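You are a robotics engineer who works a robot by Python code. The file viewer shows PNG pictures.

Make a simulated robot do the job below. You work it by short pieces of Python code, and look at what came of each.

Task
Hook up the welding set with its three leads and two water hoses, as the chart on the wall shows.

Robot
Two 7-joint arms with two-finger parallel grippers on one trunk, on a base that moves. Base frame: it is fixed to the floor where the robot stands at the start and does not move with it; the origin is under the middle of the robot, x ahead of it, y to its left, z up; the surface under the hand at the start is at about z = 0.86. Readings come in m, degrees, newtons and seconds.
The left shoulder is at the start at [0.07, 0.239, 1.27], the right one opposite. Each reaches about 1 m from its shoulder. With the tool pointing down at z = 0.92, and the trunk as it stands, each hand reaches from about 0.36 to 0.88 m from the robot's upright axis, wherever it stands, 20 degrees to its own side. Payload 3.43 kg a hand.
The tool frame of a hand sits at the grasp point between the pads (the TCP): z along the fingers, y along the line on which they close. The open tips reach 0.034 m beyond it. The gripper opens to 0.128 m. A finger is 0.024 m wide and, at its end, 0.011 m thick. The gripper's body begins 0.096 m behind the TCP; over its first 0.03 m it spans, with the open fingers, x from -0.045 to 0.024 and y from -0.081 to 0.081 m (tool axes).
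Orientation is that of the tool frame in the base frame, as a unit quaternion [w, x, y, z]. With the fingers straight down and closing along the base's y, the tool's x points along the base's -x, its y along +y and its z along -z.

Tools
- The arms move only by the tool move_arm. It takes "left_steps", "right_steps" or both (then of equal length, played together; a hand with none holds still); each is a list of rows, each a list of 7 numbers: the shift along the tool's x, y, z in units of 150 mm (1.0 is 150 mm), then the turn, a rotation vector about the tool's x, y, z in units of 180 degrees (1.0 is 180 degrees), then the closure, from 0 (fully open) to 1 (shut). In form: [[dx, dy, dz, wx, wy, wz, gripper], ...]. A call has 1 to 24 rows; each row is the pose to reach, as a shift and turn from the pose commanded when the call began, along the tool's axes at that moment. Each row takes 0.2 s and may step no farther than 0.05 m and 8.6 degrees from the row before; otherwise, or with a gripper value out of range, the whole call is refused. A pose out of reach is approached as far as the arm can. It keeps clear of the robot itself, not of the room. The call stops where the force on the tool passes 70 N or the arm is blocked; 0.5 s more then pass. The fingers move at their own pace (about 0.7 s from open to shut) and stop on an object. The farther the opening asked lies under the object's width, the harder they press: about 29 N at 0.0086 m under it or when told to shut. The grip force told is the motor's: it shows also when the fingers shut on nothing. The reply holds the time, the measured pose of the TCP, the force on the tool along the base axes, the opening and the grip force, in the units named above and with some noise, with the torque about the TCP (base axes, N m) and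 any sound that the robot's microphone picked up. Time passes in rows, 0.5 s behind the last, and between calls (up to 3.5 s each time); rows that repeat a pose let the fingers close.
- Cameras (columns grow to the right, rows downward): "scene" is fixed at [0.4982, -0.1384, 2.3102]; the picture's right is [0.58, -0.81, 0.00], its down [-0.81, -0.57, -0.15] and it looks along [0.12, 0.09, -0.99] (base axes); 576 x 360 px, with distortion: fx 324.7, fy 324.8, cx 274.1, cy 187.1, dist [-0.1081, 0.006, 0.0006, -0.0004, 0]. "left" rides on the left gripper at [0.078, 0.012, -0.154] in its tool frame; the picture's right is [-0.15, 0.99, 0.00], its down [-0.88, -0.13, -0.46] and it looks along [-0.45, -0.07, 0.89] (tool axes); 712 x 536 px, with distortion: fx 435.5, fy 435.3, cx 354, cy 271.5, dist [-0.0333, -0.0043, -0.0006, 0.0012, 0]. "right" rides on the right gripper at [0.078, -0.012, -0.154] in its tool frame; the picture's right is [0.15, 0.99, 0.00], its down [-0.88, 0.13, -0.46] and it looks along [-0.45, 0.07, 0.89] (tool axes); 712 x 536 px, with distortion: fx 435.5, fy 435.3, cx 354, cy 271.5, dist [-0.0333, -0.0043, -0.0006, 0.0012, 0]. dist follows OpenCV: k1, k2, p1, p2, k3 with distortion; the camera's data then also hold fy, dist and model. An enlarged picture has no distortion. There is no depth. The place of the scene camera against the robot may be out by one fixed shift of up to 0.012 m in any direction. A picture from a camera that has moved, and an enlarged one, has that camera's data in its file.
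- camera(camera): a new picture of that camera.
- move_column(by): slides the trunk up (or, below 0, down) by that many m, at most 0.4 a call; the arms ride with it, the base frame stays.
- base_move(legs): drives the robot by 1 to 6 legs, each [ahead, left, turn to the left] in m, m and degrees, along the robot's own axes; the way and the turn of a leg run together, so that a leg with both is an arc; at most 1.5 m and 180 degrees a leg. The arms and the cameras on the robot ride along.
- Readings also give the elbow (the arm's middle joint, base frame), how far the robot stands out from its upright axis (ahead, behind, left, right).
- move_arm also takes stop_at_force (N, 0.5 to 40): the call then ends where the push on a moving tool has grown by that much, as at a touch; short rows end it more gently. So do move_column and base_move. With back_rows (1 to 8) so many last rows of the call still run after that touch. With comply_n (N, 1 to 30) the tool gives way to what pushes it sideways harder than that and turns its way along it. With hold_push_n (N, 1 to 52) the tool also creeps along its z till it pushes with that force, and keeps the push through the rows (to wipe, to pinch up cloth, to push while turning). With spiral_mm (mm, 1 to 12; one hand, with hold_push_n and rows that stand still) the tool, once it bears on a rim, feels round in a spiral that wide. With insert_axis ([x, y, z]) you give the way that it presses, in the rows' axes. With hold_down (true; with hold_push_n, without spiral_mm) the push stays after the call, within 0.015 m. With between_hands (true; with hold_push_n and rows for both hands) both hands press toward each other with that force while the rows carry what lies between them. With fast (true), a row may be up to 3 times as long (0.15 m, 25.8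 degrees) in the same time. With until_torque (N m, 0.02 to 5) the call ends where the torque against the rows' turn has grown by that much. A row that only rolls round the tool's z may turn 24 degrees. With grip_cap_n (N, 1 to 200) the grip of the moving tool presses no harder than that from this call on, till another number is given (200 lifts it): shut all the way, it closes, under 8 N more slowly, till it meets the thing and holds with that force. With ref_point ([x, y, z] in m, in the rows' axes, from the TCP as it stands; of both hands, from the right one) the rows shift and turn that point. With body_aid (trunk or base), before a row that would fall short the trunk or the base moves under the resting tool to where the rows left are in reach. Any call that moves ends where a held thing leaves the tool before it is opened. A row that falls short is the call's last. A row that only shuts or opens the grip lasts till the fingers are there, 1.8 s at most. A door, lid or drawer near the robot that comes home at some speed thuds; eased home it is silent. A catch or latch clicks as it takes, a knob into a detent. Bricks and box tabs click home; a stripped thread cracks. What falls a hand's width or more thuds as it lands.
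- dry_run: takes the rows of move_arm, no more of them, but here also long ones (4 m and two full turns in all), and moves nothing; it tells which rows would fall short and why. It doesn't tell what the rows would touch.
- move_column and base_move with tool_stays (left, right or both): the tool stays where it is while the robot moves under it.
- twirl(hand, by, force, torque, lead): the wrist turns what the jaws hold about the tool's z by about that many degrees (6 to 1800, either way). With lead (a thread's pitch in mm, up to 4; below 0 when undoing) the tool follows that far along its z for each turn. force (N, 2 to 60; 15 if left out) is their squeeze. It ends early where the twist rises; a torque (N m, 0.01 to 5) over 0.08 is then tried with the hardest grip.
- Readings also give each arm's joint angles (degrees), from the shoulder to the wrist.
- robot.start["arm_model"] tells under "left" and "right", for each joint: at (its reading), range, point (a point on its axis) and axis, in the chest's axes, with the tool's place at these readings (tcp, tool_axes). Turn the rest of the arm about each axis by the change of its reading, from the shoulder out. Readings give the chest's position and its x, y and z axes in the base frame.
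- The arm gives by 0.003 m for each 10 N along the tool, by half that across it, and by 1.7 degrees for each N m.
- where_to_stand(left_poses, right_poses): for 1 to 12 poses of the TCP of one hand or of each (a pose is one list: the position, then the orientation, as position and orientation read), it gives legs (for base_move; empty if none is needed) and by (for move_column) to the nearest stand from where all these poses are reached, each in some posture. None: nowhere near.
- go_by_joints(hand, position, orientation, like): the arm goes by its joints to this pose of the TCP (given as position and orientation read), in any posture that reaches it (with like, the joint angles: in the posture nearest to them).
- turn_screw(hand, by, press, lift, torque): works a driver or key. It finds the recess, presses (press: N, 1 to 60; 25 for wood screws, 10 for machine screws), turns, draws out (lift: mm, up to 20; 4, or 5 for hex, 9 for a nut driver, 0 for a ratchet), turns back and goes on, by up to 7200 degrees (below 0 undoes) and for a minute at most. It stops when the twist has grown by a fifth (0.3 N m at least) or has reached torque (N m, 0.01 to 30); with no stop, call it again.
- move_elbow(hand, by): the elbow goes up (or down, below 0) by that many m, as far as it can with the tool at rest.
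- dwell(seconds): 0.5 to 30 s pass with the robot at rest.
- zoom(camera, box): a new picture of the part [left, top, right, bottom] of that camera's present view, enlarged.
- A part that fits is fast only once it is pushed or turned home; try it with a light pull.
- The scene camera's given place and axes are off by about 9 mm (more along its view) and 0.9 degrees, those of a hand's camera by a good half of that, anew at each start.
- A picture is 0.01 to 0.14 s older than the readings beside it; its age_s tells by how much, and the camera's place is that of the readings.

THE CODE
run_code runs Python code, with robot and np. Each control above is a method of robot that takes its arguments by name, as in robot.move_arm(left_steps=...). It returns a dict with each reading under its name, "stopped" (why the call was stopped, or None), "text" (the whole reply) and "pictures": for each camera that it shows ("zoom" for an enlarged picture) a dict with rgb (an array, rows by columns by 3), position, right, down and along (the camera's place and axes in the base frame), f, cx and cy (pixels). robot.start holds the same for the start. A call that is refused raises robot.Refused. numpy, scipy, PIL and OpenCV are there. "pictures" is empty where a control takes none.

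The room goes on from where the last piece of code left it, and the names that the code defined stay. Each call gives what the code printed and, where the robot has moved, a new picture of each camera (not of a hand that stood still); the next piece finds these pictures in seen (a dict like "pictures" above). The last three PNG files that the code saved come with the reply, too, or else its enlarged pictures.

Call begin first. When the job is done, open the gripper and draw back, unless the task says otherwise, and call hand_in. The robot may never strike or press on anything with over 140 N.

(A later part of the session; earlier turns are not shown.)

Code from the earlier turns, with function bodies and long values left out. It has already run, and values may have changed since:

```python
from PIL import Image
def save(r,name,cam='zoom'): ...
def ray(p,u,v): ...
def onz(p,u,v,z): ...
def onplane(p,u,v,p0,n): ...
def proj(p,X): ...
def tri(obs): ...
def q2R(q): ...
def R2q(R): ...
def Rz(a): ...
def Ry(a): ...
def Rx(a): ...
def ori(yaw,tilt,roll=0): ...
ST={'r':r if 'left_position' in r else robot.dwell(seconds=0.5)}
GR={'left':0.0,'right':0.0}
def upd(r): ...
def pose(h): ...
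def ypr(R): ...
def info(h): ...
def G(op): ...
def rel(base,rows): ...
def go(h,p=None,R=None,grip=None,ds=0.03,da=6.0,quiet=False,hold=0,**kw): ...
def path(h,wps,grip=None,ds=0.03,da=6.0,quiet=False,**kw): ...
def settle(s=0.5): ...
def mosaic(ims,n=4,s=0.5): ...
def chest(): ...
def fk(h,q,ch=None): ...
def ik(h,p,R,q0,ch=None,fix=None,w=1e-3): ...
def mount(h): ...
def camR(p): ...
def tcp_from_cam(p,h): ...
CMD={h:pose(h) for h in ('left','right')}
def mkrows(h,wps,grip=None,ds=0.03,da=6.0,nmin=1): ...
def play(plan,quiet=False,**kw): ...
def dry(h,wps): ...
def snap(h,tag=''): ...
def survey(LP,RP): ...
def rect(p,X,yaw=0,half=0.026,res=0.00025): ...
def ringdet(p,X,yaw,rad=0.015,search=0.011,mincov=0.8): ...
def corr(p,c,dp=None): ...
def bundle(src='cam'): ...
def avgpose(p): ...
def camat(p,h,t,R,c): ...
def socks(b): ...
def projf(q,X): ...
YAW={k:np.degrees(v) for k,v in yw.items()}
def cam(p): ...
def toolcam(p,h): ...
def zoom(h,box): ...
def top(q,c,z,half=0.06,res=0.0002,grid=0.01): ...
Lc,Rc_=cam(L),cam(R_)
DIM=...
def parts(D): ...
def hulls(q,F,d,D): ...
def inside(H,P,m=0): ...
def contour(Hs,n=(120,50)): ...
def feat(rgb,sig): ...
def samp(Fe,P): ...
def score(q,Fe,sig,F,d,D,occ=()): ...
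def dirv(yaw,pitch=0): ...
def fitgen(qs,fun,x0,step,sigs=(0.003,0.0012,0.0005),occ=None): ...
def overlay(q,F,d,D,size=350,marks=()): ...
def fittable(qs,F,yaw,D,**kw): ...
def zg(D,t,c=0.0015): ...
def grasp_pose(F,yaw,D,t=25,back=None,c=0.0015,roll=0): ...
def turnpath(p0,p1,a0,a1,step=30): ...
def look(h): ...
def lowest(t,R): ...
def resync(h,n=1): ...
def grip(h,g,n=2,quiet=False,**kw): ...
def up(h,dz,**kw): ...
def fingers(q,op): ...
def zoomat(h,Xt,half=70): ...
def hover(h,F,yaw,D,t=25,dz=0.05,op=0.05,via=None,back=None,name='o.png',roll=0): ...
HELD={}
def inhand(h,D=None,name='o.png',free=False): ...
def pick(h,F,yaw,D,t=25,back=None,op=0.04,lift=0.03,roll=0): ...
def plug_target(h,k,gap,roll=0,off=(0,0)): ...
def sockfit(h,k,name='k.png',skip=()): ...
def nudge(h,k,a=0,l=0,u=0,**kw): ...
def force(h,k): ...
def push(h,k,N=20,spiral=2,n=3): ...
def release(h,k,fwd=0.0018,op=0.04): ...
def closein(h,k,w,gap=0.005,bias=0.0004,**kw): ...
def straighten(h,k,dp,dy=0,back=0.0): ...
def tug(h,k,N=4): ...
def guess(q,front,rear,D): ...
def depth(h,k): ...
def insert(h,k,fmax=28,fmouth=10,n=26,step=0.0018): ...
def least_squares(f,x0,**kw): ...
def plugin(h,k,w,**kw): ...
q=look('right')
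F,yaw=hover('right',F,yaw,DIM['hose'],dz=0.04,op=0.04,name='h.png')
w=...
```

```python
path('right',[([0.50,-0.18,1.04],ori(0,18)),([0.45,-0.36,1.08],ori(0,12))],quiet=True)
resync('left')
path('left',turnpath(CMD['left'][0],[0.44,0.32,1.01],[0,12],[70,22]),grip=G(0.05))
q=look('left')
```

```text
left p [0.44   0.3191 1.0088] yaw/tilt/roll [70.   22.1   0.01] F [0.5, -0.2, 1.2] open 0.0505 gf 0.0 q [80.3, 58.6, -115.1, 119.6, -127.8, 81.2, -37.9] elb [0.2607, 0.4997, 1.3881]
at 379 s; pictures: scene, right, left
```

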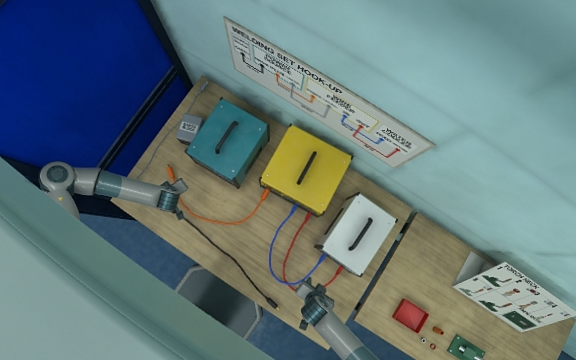

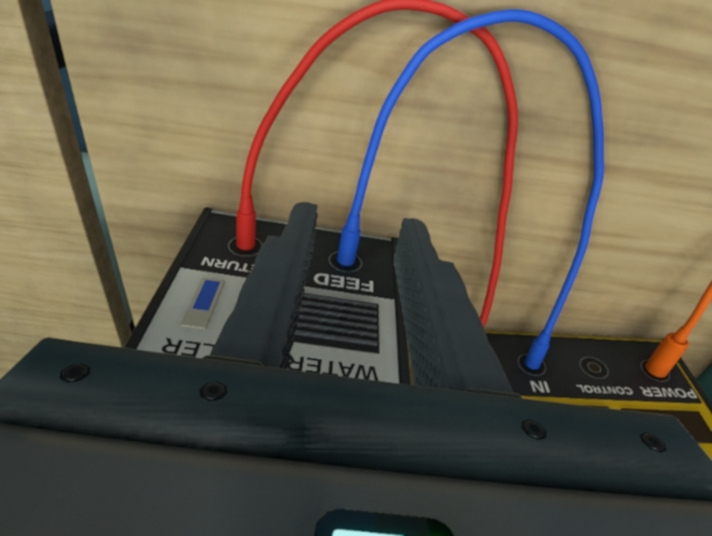

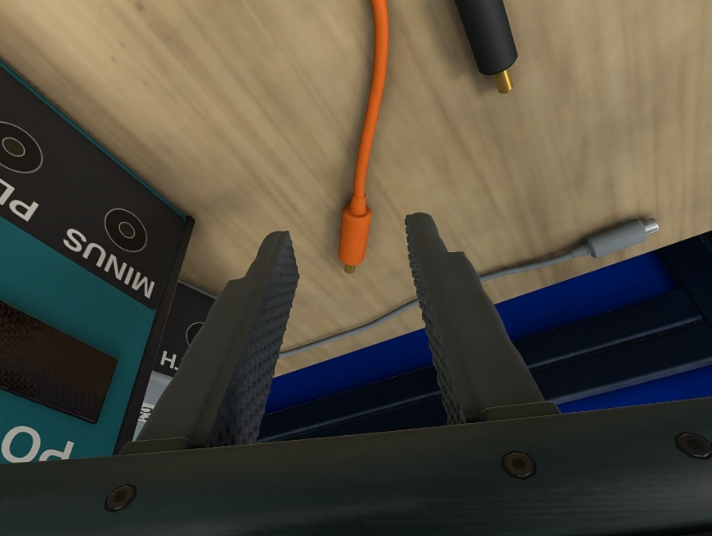

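```python
F,yaw=guess(q,(352,256),(358,212),DIM['big'])
F,yaw=hover('left',F,yaw,DIM['big'],dz=0.04,op=0.045,name='h.png')
pick('left',F,yaw,DIM['big'],op=0.042,lift=0.04)
```

```text
guess [0.4952 0.4391 0.87  ] 56.8 fit [0.496  0.4386 0.87  ] 57.0 0.85
left p [0.4761 0.4073 0.935 ] yaw/tilt/roll [57.23 24.69 -0.06] F [0.2, -0.3, 0.4] open 0.0452 gf 0.0 q [74.6, 61.5, -118.6, 104.8, -138.1, 63.6, -55.8] elb [0.2404, 0.5136, 1.3658]
plug [0.4957 0.4394 0.87  ] 56.8 0.86
  >> ["stopped in row 7 (left hand): the force on the tool changed by as much as was asked; the commanded pose now lies on the row's line, as far along as the tool got"]
lowest 0.8606
plug [0.496  0.4393 0.87  ] 56.8 0.87
left p [0.4759 0.4069 0.8962] yaw/tilt/roll [56.84 24.85  0.07] F [-0.5, 1.3, 1.0] open 0.0194 gf 28.6 q [70.1, 58.3, -118.9, 99.8, -140.8, 60.2, -53.5] elb [0.2468, 0.5009, 1.3442]
in hand: slide mm -0.6 pitch down 6.0 y mm 0.2 yaw -1.0 [] score 0.77 [-0.0215 -0.0004  0.0433] [-0.8575 -0.0176  0.5143]
at 389 s; pictures: scene, left, h.png, o.png
```

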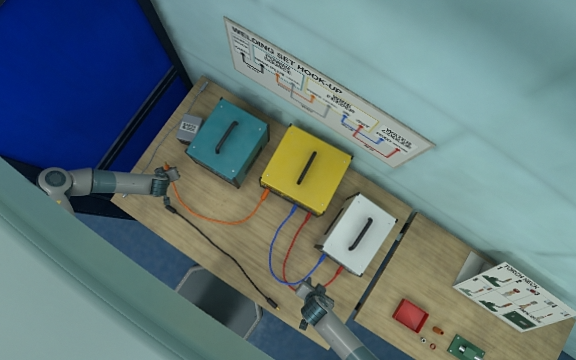

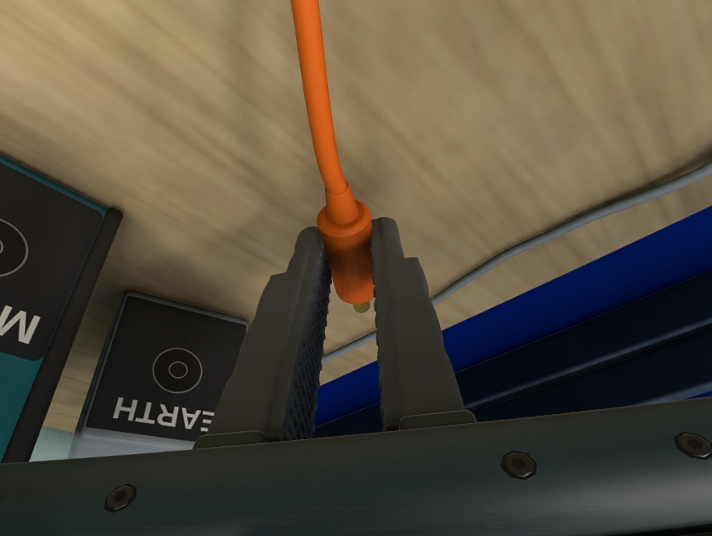

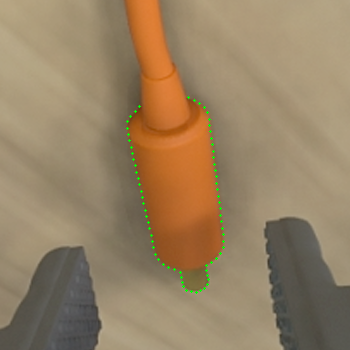

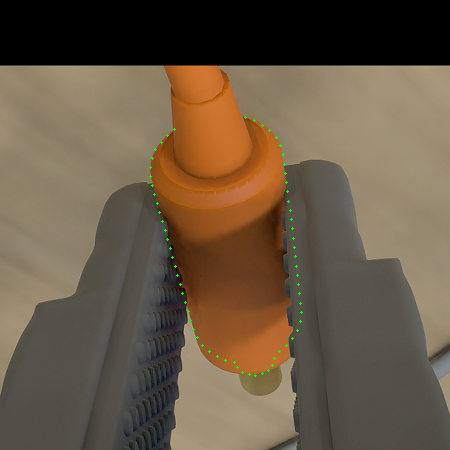

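```python
def inhand(h,name='o.png',starts=(0,-3,3)):
    H=HELD[h]; D=H['D']; p=zoomat(h,(H['F0']-H['d0']*D['l']*0.4),80); tc=toolcam(p,h)
    d0=H['d0']; C=H['C']; a0=np.degrees(np.arctan2(d0[2],-d0[0])); s0=(H['F0']-C)@d0
    def fun(x):
        a=np.radians(a0+x[1]); d=np.array([-np.cos(a),np.radians(x[3]),np.sin(a)]); d/=np.linalg.norm(d)
        return C+[0,x[2],0]+d*(s0+x[0]),d,D
    occ=[fingers(tc,ST['r'][h+'_opening']+0.001)]
    res=[fitgen([tc],fun,[0,a,0.0005,0],[.002,3,.001,2],sigs=(0.0006,0.00025),occ=occ) for a in starts]
    x,s=max(res,key=lambda t:t[1])
    H['F'],H['d'],_=fun(x); H['x']=x
    print('in hand: slide mm %.1f pitch down %.1f y mm %.1f yaw %.1f'%(x[0]*1e3,x[1],x[2]*1e3,x[3]),'score %.2f'%s,H['F'],H['d'])
    Image.fromarray(overlay(tc,H['F'],H['d'],D,450)).save(name)
inhand('left')
if abs(HELD['left']['x'][1])<3:
    p,R=plug_target('left','PLUS',0.035); print(p)
    r=path('left',[([0.48,0.35,0.955],ori(35,25)),([0.485,0.28,0.955],ori(12,25)),(p,R)],ds=0.015,da=4)
    settle(); inhand('left'); w=sockfit('left','PLUS')
```

```text
in hand: slide mm 0.4 pitch down 0.3 y mm 0.3 yaw 0.0 score 0.96 [-0.0237  0.0003  0.0412] [-0.9042  0.0001  0.4271]
[0.5003 0.2296 0.9382]
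left p [0.5001 0.2312 0.9381] yaw/tilt/roll [ 3.64 25.32  0.  ] F [0.0, -0.5, -0.7] open 0.0194 gf 29.2 q [74.7, 52.9, -121.0, 113.3, -151.0, 53.8, -85.8] elb [0.2847, 0.4732, 1.3536]
in hand: slide mm 0.5 pitch down -0.0 y mm 0.3 yaw 0.2 score 1.08 [-0.0238  0.0003  0.0411] [-0.9066  0.003   0.4219]
socket shift mm [0.5 0.3 0.5 0. ] pts 199 inner 104
tip->socket mm (along,left,up) [36.  -1.9  0.1] plug yaw err 0.2 pitch 0.3
at 395 s; pictures: scene, left, o.png, k.png
```

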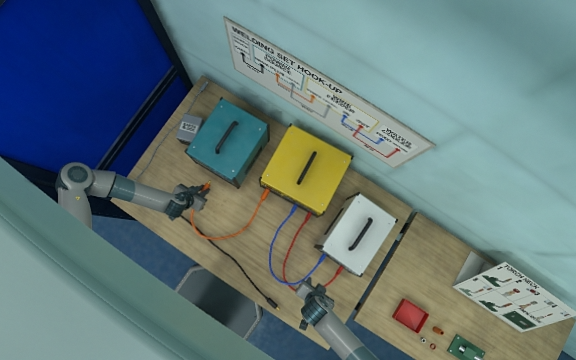

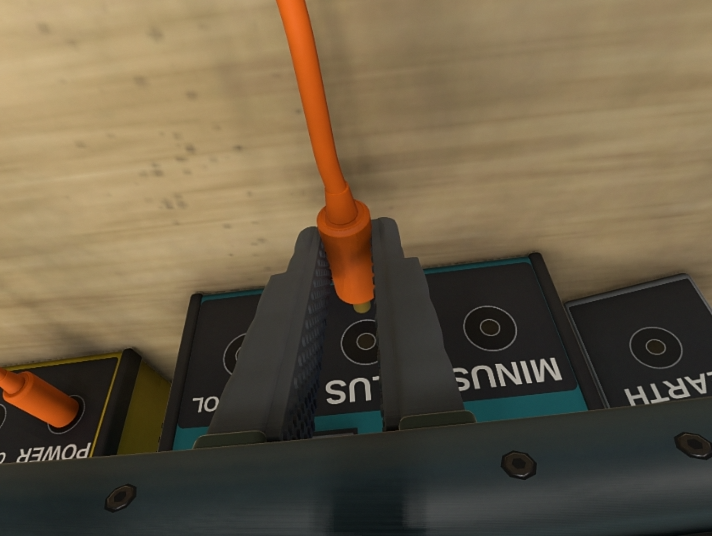

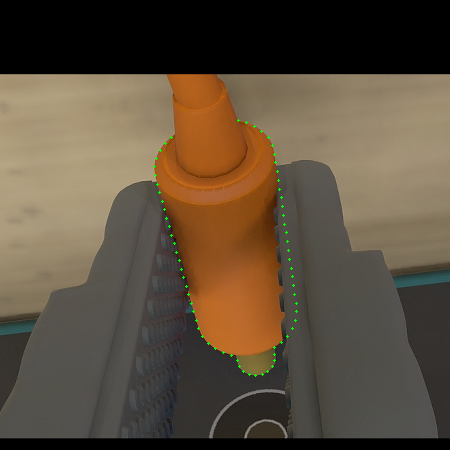

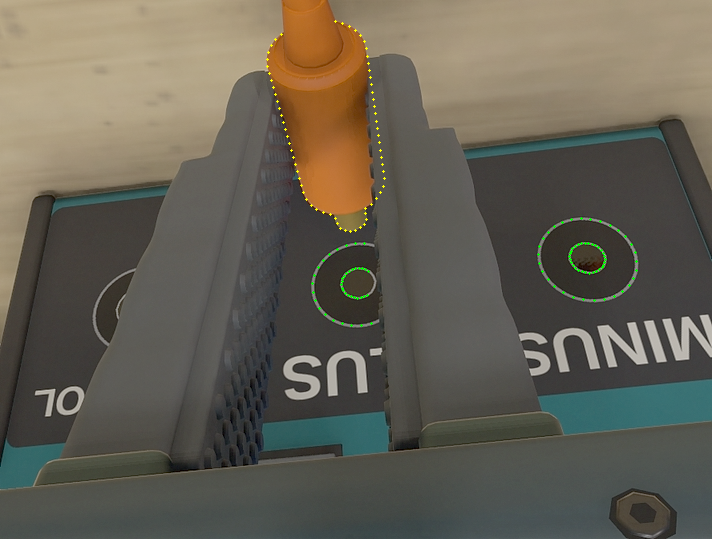

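```python
print(plugin('left','PLUS',w))
save(zoom('scene',[140,150,300,320]),'s1.png')
```

```text
socket shift mm [ 0.2  0.1  0.2 -0. ] pts 229 inner 114
tip->socket mm (along,left,up) [ 4.9  0.2 -0.6] plug yaw err 0.2 pitch 0.3
0 [ 0.1  0.  -0.6] depth 0.2
1 [-0.1 -0.1 -0.5] depth 2.5
2 [-2.   0.2 -0.1] depth 3.1
3 [-1.6 -0.2 -0.3] depth 4.7
4 [-4.1  0.9  0.2] depth 4.8
5 [-5.9  0.1  0.6] depth 6.0
!! off target left 0.0053 0.5
6 [-6.8  0.3  1. ] depth 6.3
7 [-4.2 -0.1  0.6] depth 9.0
8 [-4.9  0.1  0.5] depth 11.6
!! off target left 0.0058 0.3
9 [-8.5  0.5  1.9] depth 11.6
!! off target left 0.0065 0.4
10 [-10.8  -0.4   1.6] depth 12.2
!! off target left 0.0075 0.8
11 [-12.9  -0.3   1.1] depth 12.6
!! off target left 0.0088 0.8
12 [-15.8   0.2   3.3] depth 13.1
!! off target left 0.0101 1.1
13 [-18.1   0.9   1.9] depth 13.6
  >> ['heard: snap']
!! off target left 0.0083 1.0
14 [-13.3   0.4   0.2] depth 17.1
snap
start [-13.1   0.3  -0.2]
 eased [-6.9 -0.2 -0.8]
 pull [-3.6 -0.2 -3.2]
 pull [-2.4 -0.3 -2.7]
 pull [-2.3  0.2 -2.7]
 pull [ 0.4 -0.6 -3. ]
 pull [ 2.9 -0.3 -3.1]
 pull [ 3.2  0.  -3.2]
 pull [ 5.6 -0.9 -3.9]
socket shift mm [-0.6 -0.3 -0.4 -0.1] pts 247 inner 120
tip->socket mm (along,left,up) [-18.1  -0.1  -0.3] plug yaw err 0.1 pitch 0.2
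True
at 429 s; pictures: scene, left, k1.png, k.png, s1.png
```

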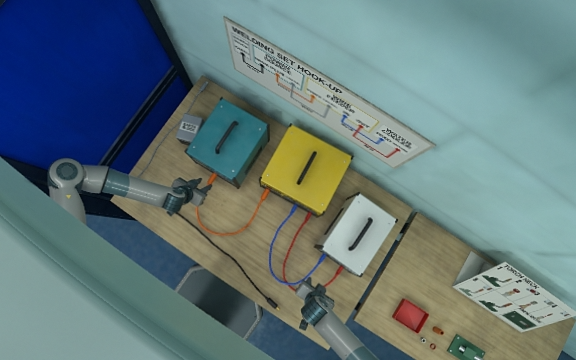

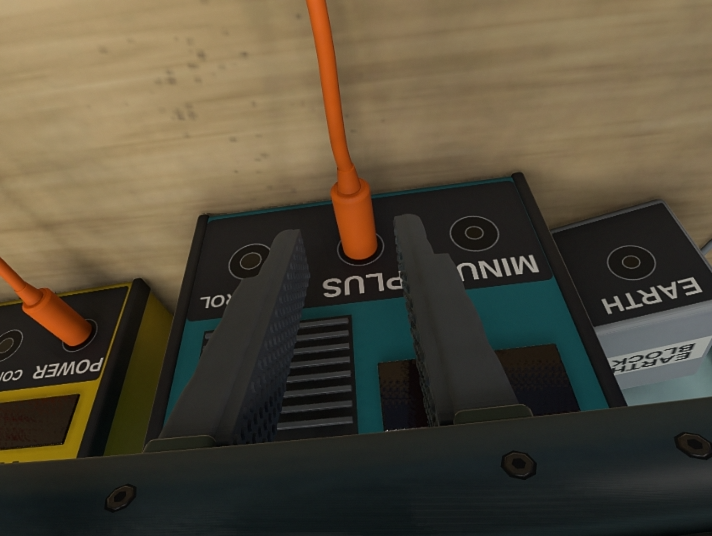

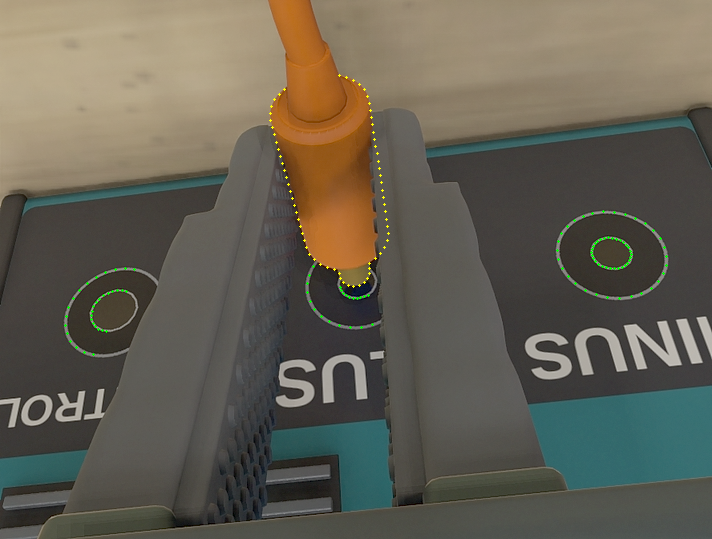

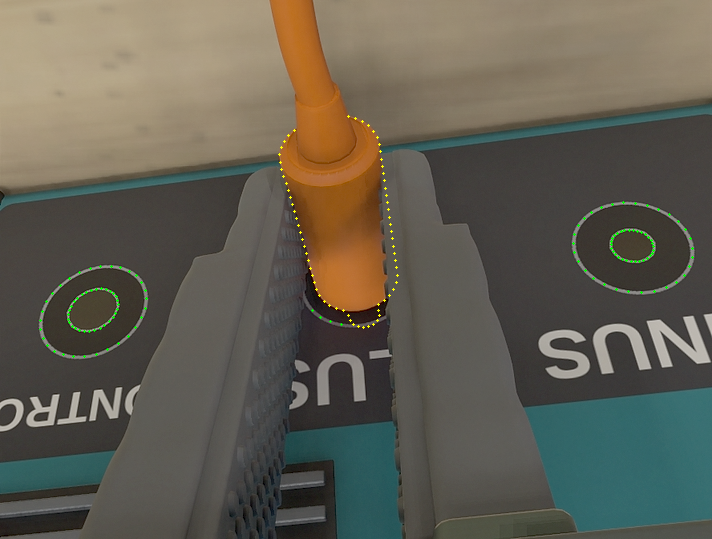

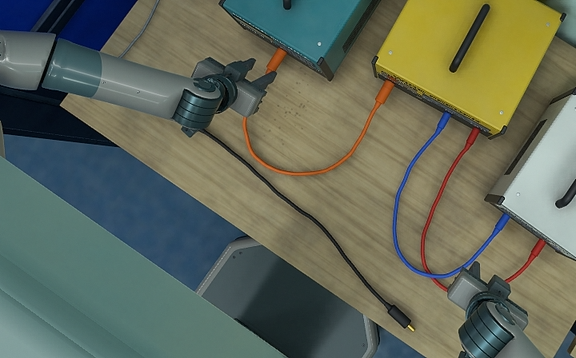

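```python
def handpts():
    P=[[x,y,z] for x in np.linspace(-.045,.024,5) for y in np.linspace(-.085,.085,11) for z in(-.096,-.126,-.16)]
    P+=[[.05*np.cos(a),.05*np.sin(a),z] for a in np.linspace(0,6.28,12) for z in(-.16,-.2,-.24,-.28)]
    P+=[[.078+x,y,-.154+z] for x in(-.03,.03) for y in(-.04,.04) for z in(-.03,.02)]
    return np.array(P)
BX={'PS':([0.5922,0.2355],3.5,0.118,0.27,1.072),'WF':([0.680,-0.0993],6.1,0.148,0.28,1.04),'WC':([0.578,-0.401],-0.8,0.094,0.27,1.056),'EB':([0.632,0.425],17.7,0.043,0.08,0.96)}
def clear(p,R):
    W=p+handpts()@R.T; out={}
    for k,(c,ya,hw,dp,zt) in BX.items():
        Lc_=(W-np.r_[c,0])@Rz(ya); lo=np.array([-0.005,-hw,0]);hi=np.array([dp,hw,zt])
        out[k]=round(float(np.linalg.norm(np.maximum(np.maximum(lo-Lc_,Lc_-hi),0),axis=1).min()),3)
    return out
HELD['left']=dict(F=np.array([-0.0238,0.0003,0.0411]),d=np.array([-0.9066,0,0.4219]),D=DIM['big'])
for roll in (0,-10,-15,-20,-25,-30):
    p,R=plug_target('left','EARTH',-0.018,roll=roll); q,e,pts=ik('left',p,R,np.array(ST['r']['left_joint angles'])); print(roll,clear(p,R),np.round(q),round(e,4),pts[3])
HELD['left']=None
F,yaw,s=fittable([Lc],[0.349,0.342],88,DIM['big']); print(F,yaw)
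go('left',[0.44,0.27,1.0],ori(10,22),quiet=True)
F,yaw=hover('left',F,yaw,DIM['big'],dz=0.04,op=0.045,name='h.png')
```

```text
0 {'PS': 0.0, 'WF': 0.283, 'WC': 0.613, 'EB': 0.091} [  78.   57. -121.   86. -127.   37. -105.] 0.0 [0.2708 0.4909 1.376 ]
-10 {'PS': 0.0, 'WF': 0.303, 'WC': 0.639, 'EB': 0.085} [  77.   60. -120.   83. -118.   25. -113.] 0.0 [0.2502 0.5048 1.3752]
-15 {'PS': 0.002, 'WF': 0.313, 'WC': 0.649, 'EB': 0.082} [  77.   61. -121.   82. -109.   19. -120.] 0.0 [0.2439 0.5089 1.3756]
-20 {'PS': 0.014, 'WF': 0.324, 'WC': 0.66, 'EB': 0.08} [  69.   63. -111.   80.  -95.   18. -137.] 0.0 [0.2236 0.5167 1.357 ]
-25 {'PS': 0.026, 'WF': 0.335, 'WC': 0.67, 'EB': 0.078} [  68.   64. -111.   77.  -72.   15. -158.] 0.0 [0.2194 0.5184 1.3544]
-30 {'PS': 0.038, 'WF': 0.347, 'WC': 0.681, 'EB': 0.077} [  85.   57. -144.   74. -147.  -13.  -67.] 0.0 [0.2677 0.4965 1.3958]
[0.3488 0.3423 0.87  ] 90.29877741055115
left p [0.3477 0.3064 0.9351] yaw/tilt/roll [90.47 24.99 -0.27] F [-0.1, -0.1, 0.5] open 0.0453 gf 0.2 q [62.6, 56.1, -109.0, 121.1, -133.8, 89.2, -11.8] elb [0.2486, 0.4878, 1.3118]
plug [0.3486 0.3404 0.87  ] 91.4 0.62
at 435 s; pictures: scene, left, h.png
```

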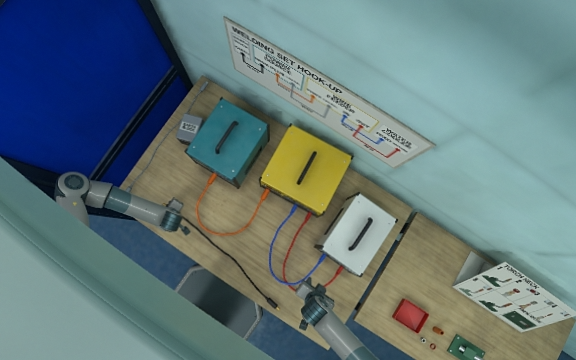

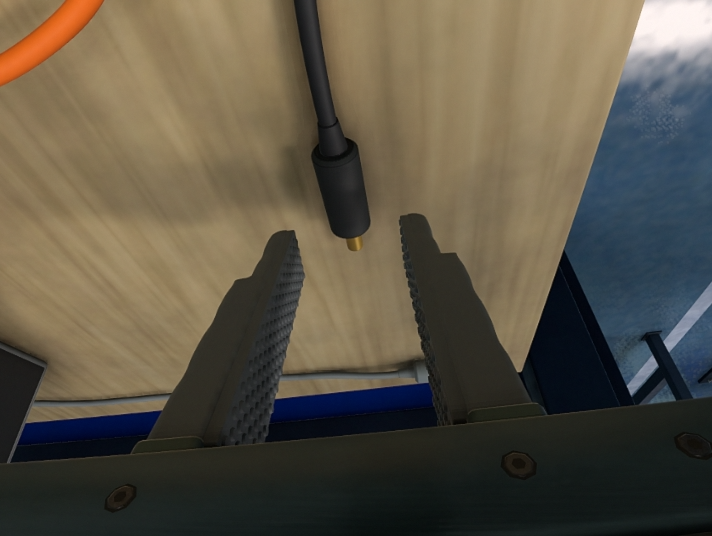

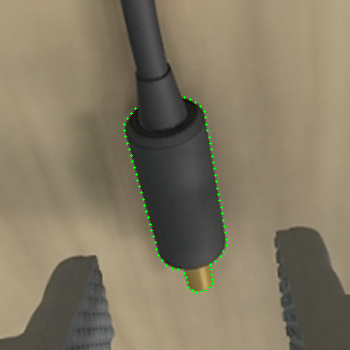

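```python
c,Rc=chest(); print(c)
for t in (25,30,35):
  d=np.array([-np.cos(np.radians(t)),0,np.sin(np.radians(t))])
  HELD['left']=dict(F=np.array([0,0,zg(DIM['big'],t)])+d*0.025,d=d,D=DIM['big'])
  for roll in (-10,-15,-20,-25):
    p,R=plug_target('left','EARTH',-0.018,roll=roll); s=''
    for dz in (0,-0.15):
        q,e,pts=ik('left',p,R,np.array([70,60,-105,90,-130,50,-110.]),ch=(c+[0,0,dz],Rc),fix=(2,-105)); s+=' %s %.3f %s'%(np.round(q),e,np.round(pts[3],2))
    print(t,roll,clear(p,R)['PS'],s)
HELD['left']=None
```

```text
[-0.0448 -0.0903  1.4443]
25 -10 0.0  [  67.   62. -105.   83. -118.   31. -120.] 0.000 [0.23 0.51 1.35] [  84.   70. -105.   96. -110.   46. -124.] 0.000 [0.19 0.54 1.27]
25 -15 0.002  [  67.   63. -105.   81. -109.   25. -127.] 0.000 [0.22 0.51 1.35] [  83.   71. -105.   95. -104.   41. -128.] 0.000 [0.18 0.54 1.27]
25 -20 0.014  [  66.   63. -105.   79.  -96.   20. -138.] 0.000 [0.22 0.52 1.35] [  82.   73. -105.   93.  -97.   36. -134.] 0.000 [0.18 0.55 1.27]
25 -25 0.026  [  64.   64. -105.   77.  -76.   17. -156.] 0.000 [0.21 0.52 1.34] [  81.   74. -105.   92.  -87.   32. -142.] 0.000 [0.17 0.55 1.26]
30 -10 0.0  [  66.   63. -105.   86. -133.   29. -106.] 0.000 [0.22 0.51 1.35] [  82.   72. -105.  100. -120.   43. -116.] 0.000 [0.18 0.54 1.26]
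30 -15 0.005  [  65.   64. -105.   85. -128.   23. -109.] 0.000 [0.21 0.52 1.35] [  82.   73. -105.   99. -115.   38. -119.] 0.000 [0.17 0.55 1.26]
30 -20 0.014  [  64.   65. -105.   83. -118.   16. -117.] 0.000 [0.21 0.52 1.34] [  81.   74. -105.   97. -109.   32. -123.] 0.000 [0.16 0.55 1.26]
30 -25 0.025  [  63.   65. -105.   80.  -99.   11. -134.] 0.000 [0.2  0.52 1.34] [  80.   75. -105.   96. -100.   27. -130.] 0.000 [0.16 0.55 1.26]
35 -10 0.0  [  64.   64. -105.   89. -149.   29.  -91.] 0.000 [0.21 0.52 1.34] [  80.   73. -105.  103. -131.   42. -107.] 0.000 [0.17 0.55 1.26]
35 -15 0.004  [  63.   65. -105.   88. -148.   22.  -90.] 0.000 [0.21 0.52 1.34] [  80.   74. -105.  102. -128.   36. -108.] 0.000 [0.16 0.55 1.26]
35 -20 0.015  [  62.   65. -105.   86. -147.   16.  -89.] 0.000 [0.2  0.52 1.34] [  79.   75. -105.  101. -123.   30. -110.] 0.000 [0.16 0.55 1.26]
35 -25 0.027  [  61.   66. -105.   84. -146.    9.  -88.] 0.000 [0.2  0.53 1.34] [  78.   76. -105.   99. -117.   24. -115.] 0.000 [0.15 0.56 1.26]
at 435 s; pictures: none, as the robot has not moved
```

```python
if pick('left',F,yaw,DIM['big'],t=30,op=0.042,lift=0.04):
    r=path('left',[([0.36,0.40,0.95],ori(80,30)),([0.42,0.45,0.96],ori(55,30))],ds=0.015,da=4)
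    r=upd(robot.move_column(by=-0.15,tool_stays='both')); print(r['text'])
    resync('right');resync('left')
```

```text
>> ["stopped in row 7 (left hand): the force on the tool changed by as much as was asked; the commanded pose now lies on the row's line, as far along as the tool got"]
lowest 0.8597
plug [0.349  0.3398 0.87  ] 91.5 0.58
left p [0.3509 0.3014 0.8959] yaw/tilt/roll [91.58 30.   -0.26] F [-0.7, 0.5, 0.4] open 0.0193 gf 29.0 q [58.8, 50.3, -110.2, 114.4, -136.3, 91.3, -8.6] elb [0.2686, 0.4635, 1.2789]
in hand: slide mm 0.9 pitch down 0.7 y mm 0.4 yaw 0.3 score 0.72 [-0.0215  0.0006  0.042 ] [-0.8609  0.0058  0.5088]
left p [0.4189 0.45   0.9606] yaw/tilt/roll [55.28 30.29  0.11] F [0.1, -0.4, -1.0] open 0.0193 gf 28.6 q [70.8, 71.6, -115.8, 114.4, -149.0, 68.0, -55.8] elb [0.1721, 0.5456, 1.3768]
time: 448.4
left_position: [0.4199, 0.4492, 0.9601]
left_orientation: [0.231, -0.448, 0.855, 0.122]
left_contact_force: [0.2, 0.5, -0.8]
left_wrist_torque: [0.02, 0.0, 0.02]
left_opening: 0.0193
left_finger_force: 29.6
left_joint angles: [86.2, 81.2, -109.4, 127.1, -134.6, 81.4, -69.3]
left_elbow: [0.1149, 0.5688, 1.2807]
right_position: [0.4485, -0.3607, 1.0807]
right_orientation: [0.102, 0.0, 0.995, 0.003]
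right_contact_force: [1.3, -0.6, -0.5]
right_wrist_torque: [-0.03, -0.01, 0.02]
right_opening: 0.0397
right_finger_force: 0.0
right_joint angles: [112.7, 55.9, -115.1, 132.3, -96.5, 73.8, -104.1]
right_elbow: [0.2714, -0.667, 1.3889]
trunk travel left (down, up): [-0.774, 0.166]
robot x, y, heading: [-0.0537, -0.09, -0.3]
stands out: [0.522, 0.299, 0.735, 0.655]
chest position: [-0.0475, -0.0899, 1.2951]
chest axes: [[1.0, 0.0, -0.003], [0.0, 1.0, -0.0005], [0.003, 0.0005, 1.0]]
stops so far: 1
at 449 s; pictures: scene, left, o.png
```

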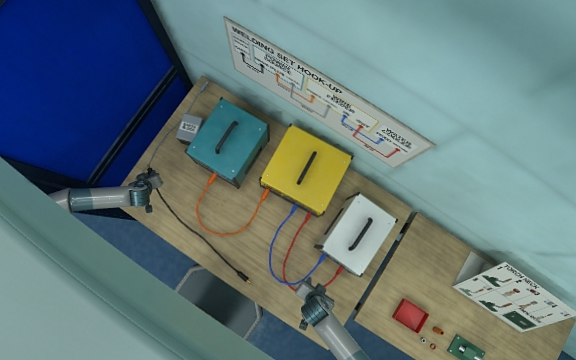

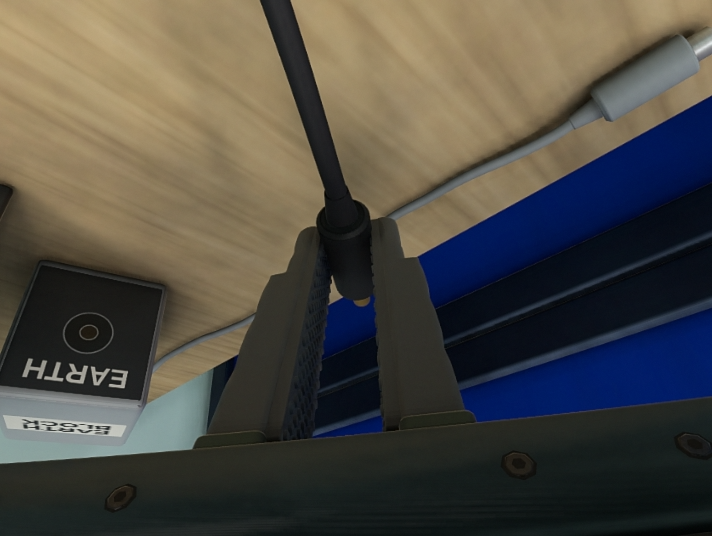

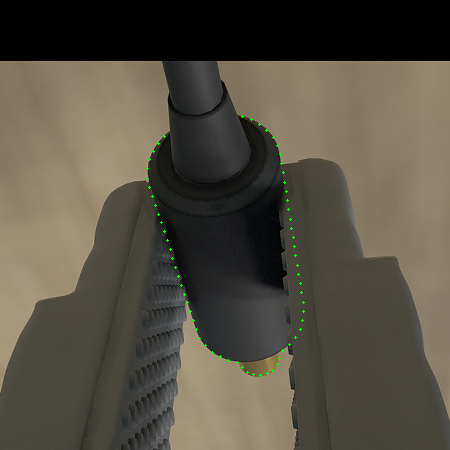

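```python
p,R=plug_target('left','EARTH',0.035,roll=-25); print(p,clear(p,R))
wps=[([0.47,0.425,0.955],ori(32,30,-12)),(p-dirv(YAW['EARTH'])*0.02,R),(p,R)]
dry('left',wps+[(p+dirv(YAW['EARTH'])*0.06,R)])
r=path('left',wps,ds=0.015,da=4)
settle(); inhand('left'); w=sockfit('left','EARTH')
```

```text
[0.5406 0.4067 0.9342] {'PS': 0.044, 'WF': 0.339, 'WC': 0.653, 'EB': 0.119}
every row is in reach
left p [0.542  0.4069 0.934 ] yaw/tilt/roll [ 31.94  27.35 -28.52] F [-0.1, -0.9, -1.9] open 0.0194 gf 29.2 q [81.7, 80.6, -109.2, 106.8, -115.2, 26.8, -115.3] elb [0.1187, 0.5684, 1.2692]
in hand: slide mm 0.8 pitch down 0.4 y mm 0.4 yaw 0.5 score 0.65 [-0.0214  0.0006  0.0418] [-0.8636  0.0085  0.5042]
socket shift mm [ 0.4  0.1  0.9 -0. ] pts 69 inner 39
tip->socket mm (along,left,up) [34.9 -0.4  1.2] plug yaw err 0.7 pitch -0.0
at 454 s; pictures: scene, left, o.png, k.png
```

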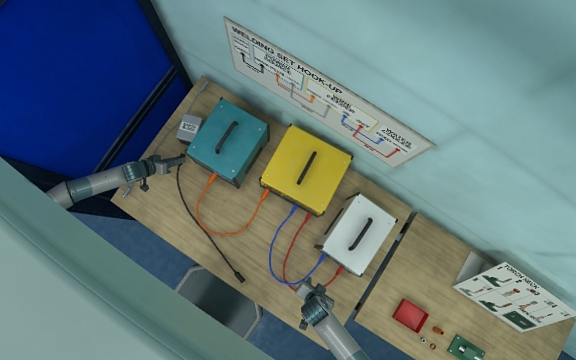

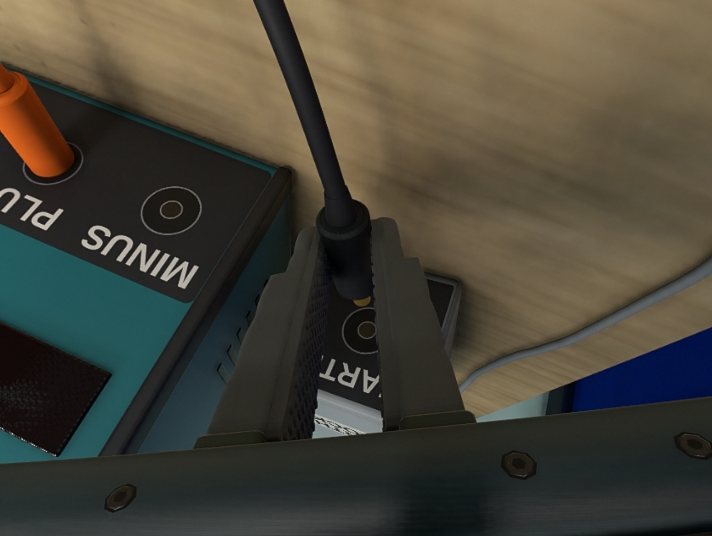

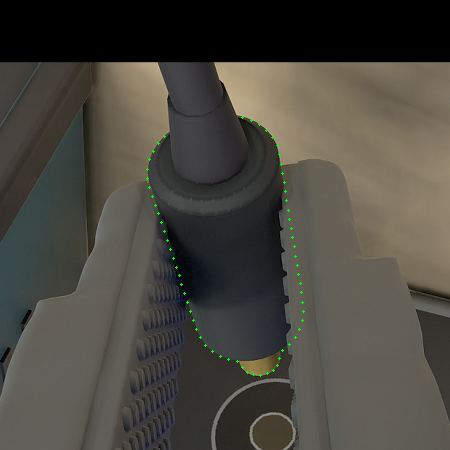

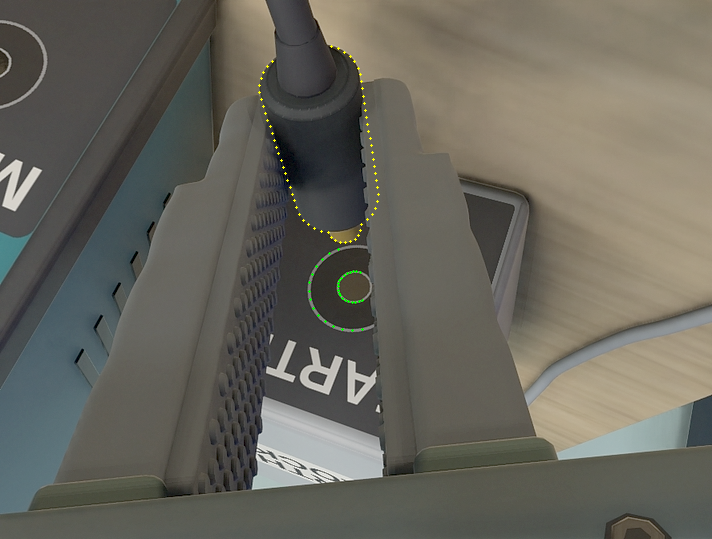

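```python
def insert(h,k,fmax=28,fmouth=10,n=26,step=0.0018):
    f=np.zeros(3); out=[]
    for i in range(n):
        lat=np.clip(np.where(np.abs(f[1:])>0.7,f[1:],0)*0.00018,-0.0006,0.0006)
        p,R=CMD[h]; tgt=p+dirv(YAW[k])*step+dirv(YAW[k]+90)*lat[0]+[0,0,lat[1]]
        r=upd(robot.move_arm(**{h+'_steps':rel(CMD[h],[(tgt,R,GR[h])]*2)})); CMD[h]=(tgt,R) if not r['stopped'] else pose(h)
        txt=r['text']; f=force(h,k); txt+=ST['r']['text']; d=depth(h,k)
        print(i,f,'depth %.1f'%(d*1e3),[l for l in txt.split('\n') if 'heard' in l or 'leant' in l or 'reach' in l])
        if 'heard' in txt: return 'snap'
        if r['stopped'] or 'leant' in txt or 'reach' in txt: return 'stopped'
        if f[0]<-fmouth and d<0.003: return 'mouth'
        if f[0]<-fmax: return 'force'
        if d>HELD[h]['D']['pl']+0.0015: return 'slid'
    return 'end'
print(plugin('left','EARTH',w))
```

```text
socket shift mm [ 0.1 -0.3  0.  -0.2] pts 36 inner 16
tip->socket mm (along,left,up) [ 4.6  0.1 -0.8] plug yaw err 0.7 pitch -0.0
0 [-0.5 -0.5 -0.7] depth -1.6 []
1 [-0.6 -0.6 -0.4] depth -0.5 []
2 [-0.6 -0.1 -0.8] depth 2.6 []
3 [-1.1 -0.5  0.7] depth 4.2 []
4 [-3.6 -0.6  1.4] depth 3.9 []
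5 [-4.7 -0.8 -0.4] depth 5.1 []
6 [-5.9  0.4  1.2] depth 7.5 []
7 [-4.8 -0.9 -0.5] depth 8.6 []
8 [-4.9  0.  -0.4] depth 10.4 []
9 [-7.8 -0.1  0.2] depth 12.4 []
10 [-10.   -0.    0.8] depth 11.7 []
11 [-13.    0.1   1.1] depth 11.4 []
12 [-16.    1.1   2.9] depth 13.9 []
13 [-18.7   1.3   1.8] depth 14.3 []
14 [-14.4   0.6  -0.3] depth 17.6 ['heard: snap']
snap
start [-14.3   0.   -0.6]
 eased [-5.   0.6 -1.2]
 pull [-3.1  0.7 -0.5]
 pull [-0.2 -0.7 -3.7]
 pull [ 1.   0.1 -4.7]
 pull [ 1.6  0.3 -3.8]
 pull [ 4.7 -0.3 -4.4]
socket shift mm [ 0.2 -0.1  0.4  0. ] pts 9 inner 0
tip->socket mm (along,left,up) [-17.5  -0.4  -0.2] plug yaw err 0.7 pitch -0.3
True
at 488 s; pictures: scene, left, k1.png, k.png
```

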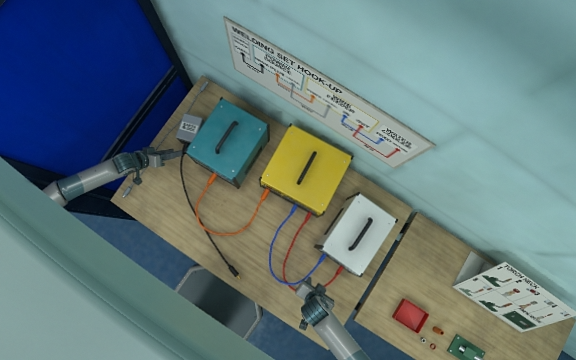

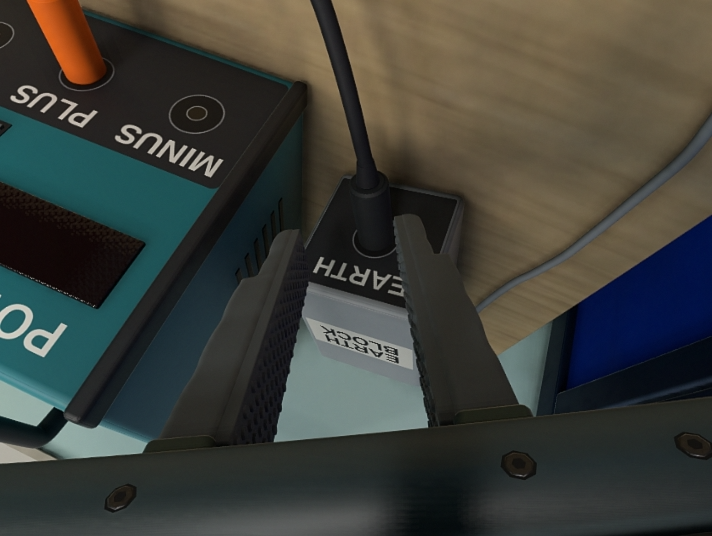

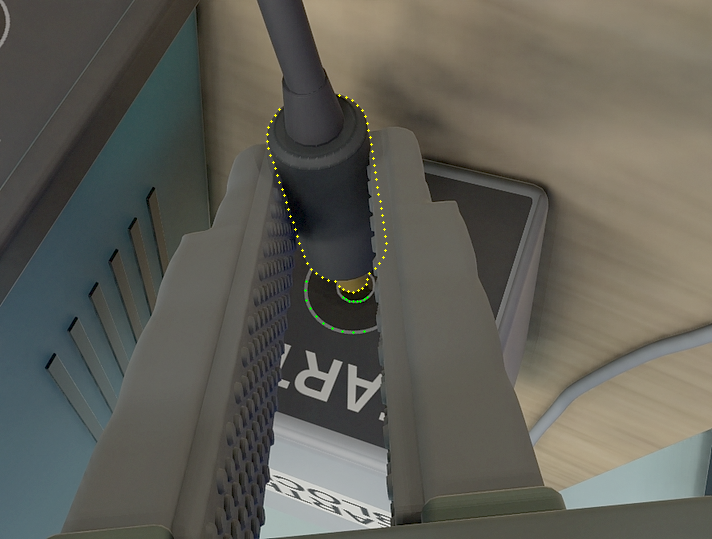

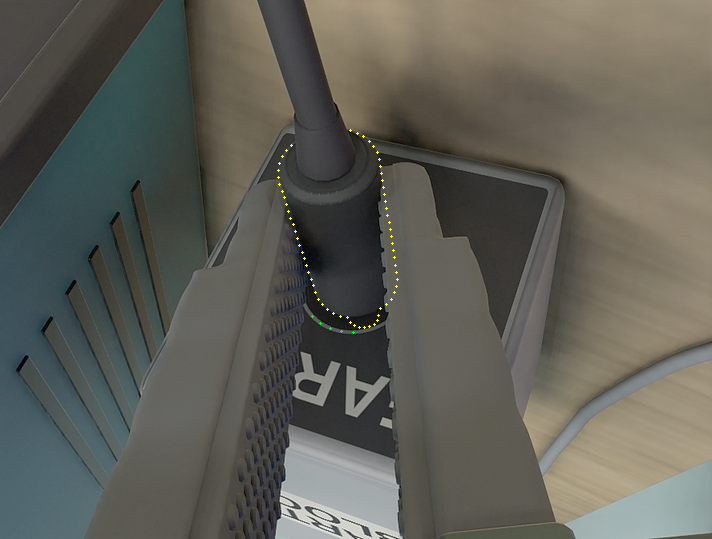

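```python
path('left',[([0.48,0.40,1.02],ori(10,22,-10)),([0.46,0.38,1.06],ori(10,15,0))],quiet=True)
r=upd(robot.move_column(by=0.13,tool_stays='both')); resync('left');resync('right')
path('right',turnpath(CMD['right'][0],[0.33,-0.09,1.04],[0,12],[-70,12]))
q=look('right')
save(zoom('scene',[150,170,270,290]),'s1.png')
```

```text
right p [ 0.3278 -0.0901  1.0398] yaw/tilt/roll [-70.12  12.23   0.17] F [0.0, 0.1, -0.1] open 0.0397 gf 0.0 q [76.7, 7.5, -104.8, 122.6, -108.8, 95.9, 8.1] elb [0.4334, -0.354, 1.3179]
at 497 s; pictures: scene, right, left, s1.png
```

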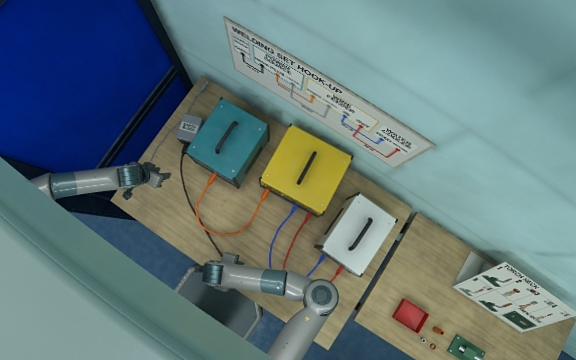

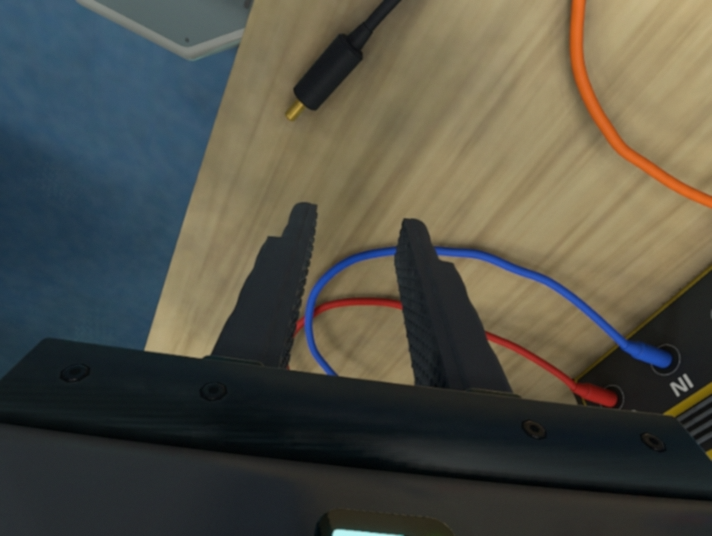

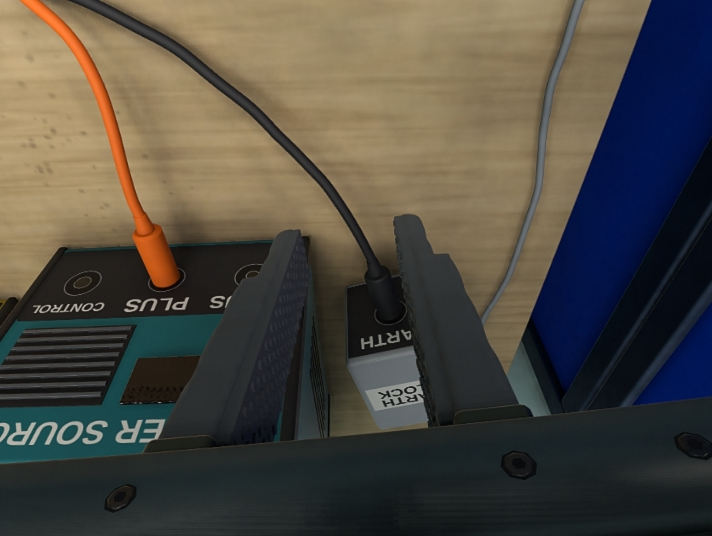

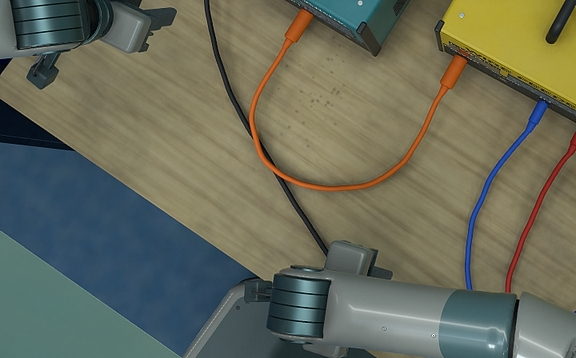

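```python
F,yaw=guess(q,(307,97),(350,48),DIM['big'])
for ya in (yaw,-75,-60):
  p,R=grasp_pose(F,ya,DIM['big'],25)
  for flip in (0,1):
    for j3 in (-130,-110,-90,-70):
        q0=np.array([60,20,j3,110,-140,60,-165+0.]) if not flip else np.array([60,20,j3,110,40,-60,10.])
        qq,e,pts=ik('left',p,R,q0,fix=(2,j3))
        print(round(ya),flip,np.round(qq),round(e,3),np.round(pts[3],2))
```

```text
guess [ 0.2868 -0.0961  0.87  ] -104.9 fit [ 0.2857 -0.0985  0.87  ] -104.7 0.57
-105 0 [  74.   25. -130.  119. -135.   36. -170.] 0.0 [0.4  0.31 1.29]
-105 0 [  67.   28. -121.  121. -137.   45. -172.] 0.019 [0.37 0.33 1.26]
-105 0 [  61.   30. -114.  124. -140.   53. -172.] 0.039 [0.35 0.34 1.22]
-105 0 [  55.   30. -107.  125. -141.   60. -172.] 0.059 [0.33 0.34 1.2 ]
-105 1 [  74.   25. -130.  119.   45.  -36.   10.] 0.0 [0.4  0.31 1.29]
-105 1 [  59.   32. -110.  119.   52.  -50.   -9.] 0.0 [0.34 0.35 1.22]
-105 1 [ 43.  34. -90. 119.  52. -63. -21.] 0.0 [0.28 0.37 1.16]
-105 1 [ 28.  32. -70. 119.  50. -75. -32.] 0.0 [0.21 0.35 1.1 ]
-75 0 [  68.   25. -130.  127. -161.   52. -124.] 0.0 [0.38 0.31 1.26]
-75 0 [  52.   33. -110.  127. -154.   60. -146.] 0.0 [0.31 0.36 1.19]
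-75 0 [  36.   35.  -90.  127. -151.   68. -163.] 0.0 [0.24 0.37 1.13]
-75 0 [  24.   34.  -76.  128. -151.   74. -172.] 0.007 [0.18 0.36 1.09]
-75 1 [  68.   25. -130.  127.   19.  -52.   56.] 0.0 [0.38 0.31 1.26]
-75 1 [  52.   33. -110.  127.   26.  -60.   34.] 0.0 [0.31 0.36 1.19]
-75 1 [ 36.  35. -90. 127.  29. -68.  17.] 0.0 [0.24 0.37 1.13]
-75 1 [ 20.  33. -70. 127.  29. -76.   2.] 0.0 [0.16 0.36 1.08]
-60 0 [  65.   22. -128.  129. -164.   64. -108.] 0.008 [0.38 0.29 1.23]
-60 0 [  49.   31. -110.  129. -163.   69. -128.] 0.0 [0.3  0.34 1.16]
-60 0 [  32.   33.  -90.  129. -162.   74. -145.] 0.0 [0.22 0.36 1.11]
-60 0 [  15.   31.  -70.  129. -162.   80. -163.] 0.0 [0.13 0.34 1.06]
-60 1 [  65.   22. -130.  129.   13.  -64.   74.] 0.0 [0.38 0.29 1.23]
-60 1 [  49.   31. -110.  129.   17.  -69.   52.] 0.0 [0.3  0.34 1.16]
-60 1 [ 32.  33. -90. 129.  18. -75.  35.] 0.0 [0.22 0.36 1.11]
-60 1 [ 15.  31. -70. 129.  18. -80.  17.] 0.0 [0.13 0.34 1.06]
at 497 s; pictures: none, as the robot has not moved
```

```python
BR=(F.copy(),yaw)
path('right',turnpath(CMD['right'][0],[0.43,-0.42,1.08],[-70,12],[0,10]),quiet=True)
go('left',[0.48,0.28,1.17],ori(0,15))
q0=np.array(ST['r']['left_joint angles'])
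qa=q0.copy(); qa[5]=35; qb=q0.copy(); qb[5]=10; qc=qb.copy(); qc[4]+=180; qc[5]=-10; qc[6]+=180
for qq in (q0,qa,qb,(qb+qc)/2,qc):
    p,R,pts=fk('left',qq); print(np.round(qq),p,R[:,2],pts[3],clear(p,R))
```

```text
left p [0.4803 0.2794 1.1691] yaw/tilt/roll [ 0.38 14.93 -0.28] F [0.2, -0.3, -0.8] open 0.0402 gf 0.1 q [95.9, 69.1, -102.7, 125.3, -105.4, 74.6, -121.0] elb [0.2028, 0.5375, 1.4404]
[  96.   69. -103.  125. -105.   75. -121.] [0.4772 0.2778 1.1731] [ 0.262  -0.0011 -0.9651] [0.2021 0.5369 1.444 ] {'PS': 0.222, 'WF': 0.323, 'WC': 0.553, 'EB': 0.349}
[  96.   69. -103.  125. -105.   35. -121.] [0.5385 0.1494 1.246 ] [ 0.5218 -0.5452 -0.6561] [0.2021 0.5369 1.444 ] {'PS': 0.205, 'WF': 0.35, 'WC': 0.534, 'EB': 0.348}
[  96.   69. -103.  125. -105.   10. -121.] [0.5489 0.0959 1.3324] [ 0.5657 -0.772  -0.29  ] [0.2021 0.5369 1.444 ] {'PS': 0.226, 'WF': 0.33, 'WC': 0.559, 'EB': 0.388}
[  96.   69. -103.  125.  -15.    0.  -31.] [0.546  0.0836 1.3717] [ 0.5534 -0.8237 -0.1239] [0.2021 0.5369 1.444 ] {'PS': 0.234, 'WF': 0.325, 'WC': 0.551, 'EB': 0.405}
[  96.   69. -103.  125.   75.  -10.   59.] [0.5489 0.0959 1.3324] [ 0.5657 -0.772  -0.2899] [0.2021 0.5369 1.444 ] {'PS': 0.226, 'WF': 0.33, 'WC': 0.559, 'EB': 0.388}
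at 503 s; pictures: scene, right, left
```

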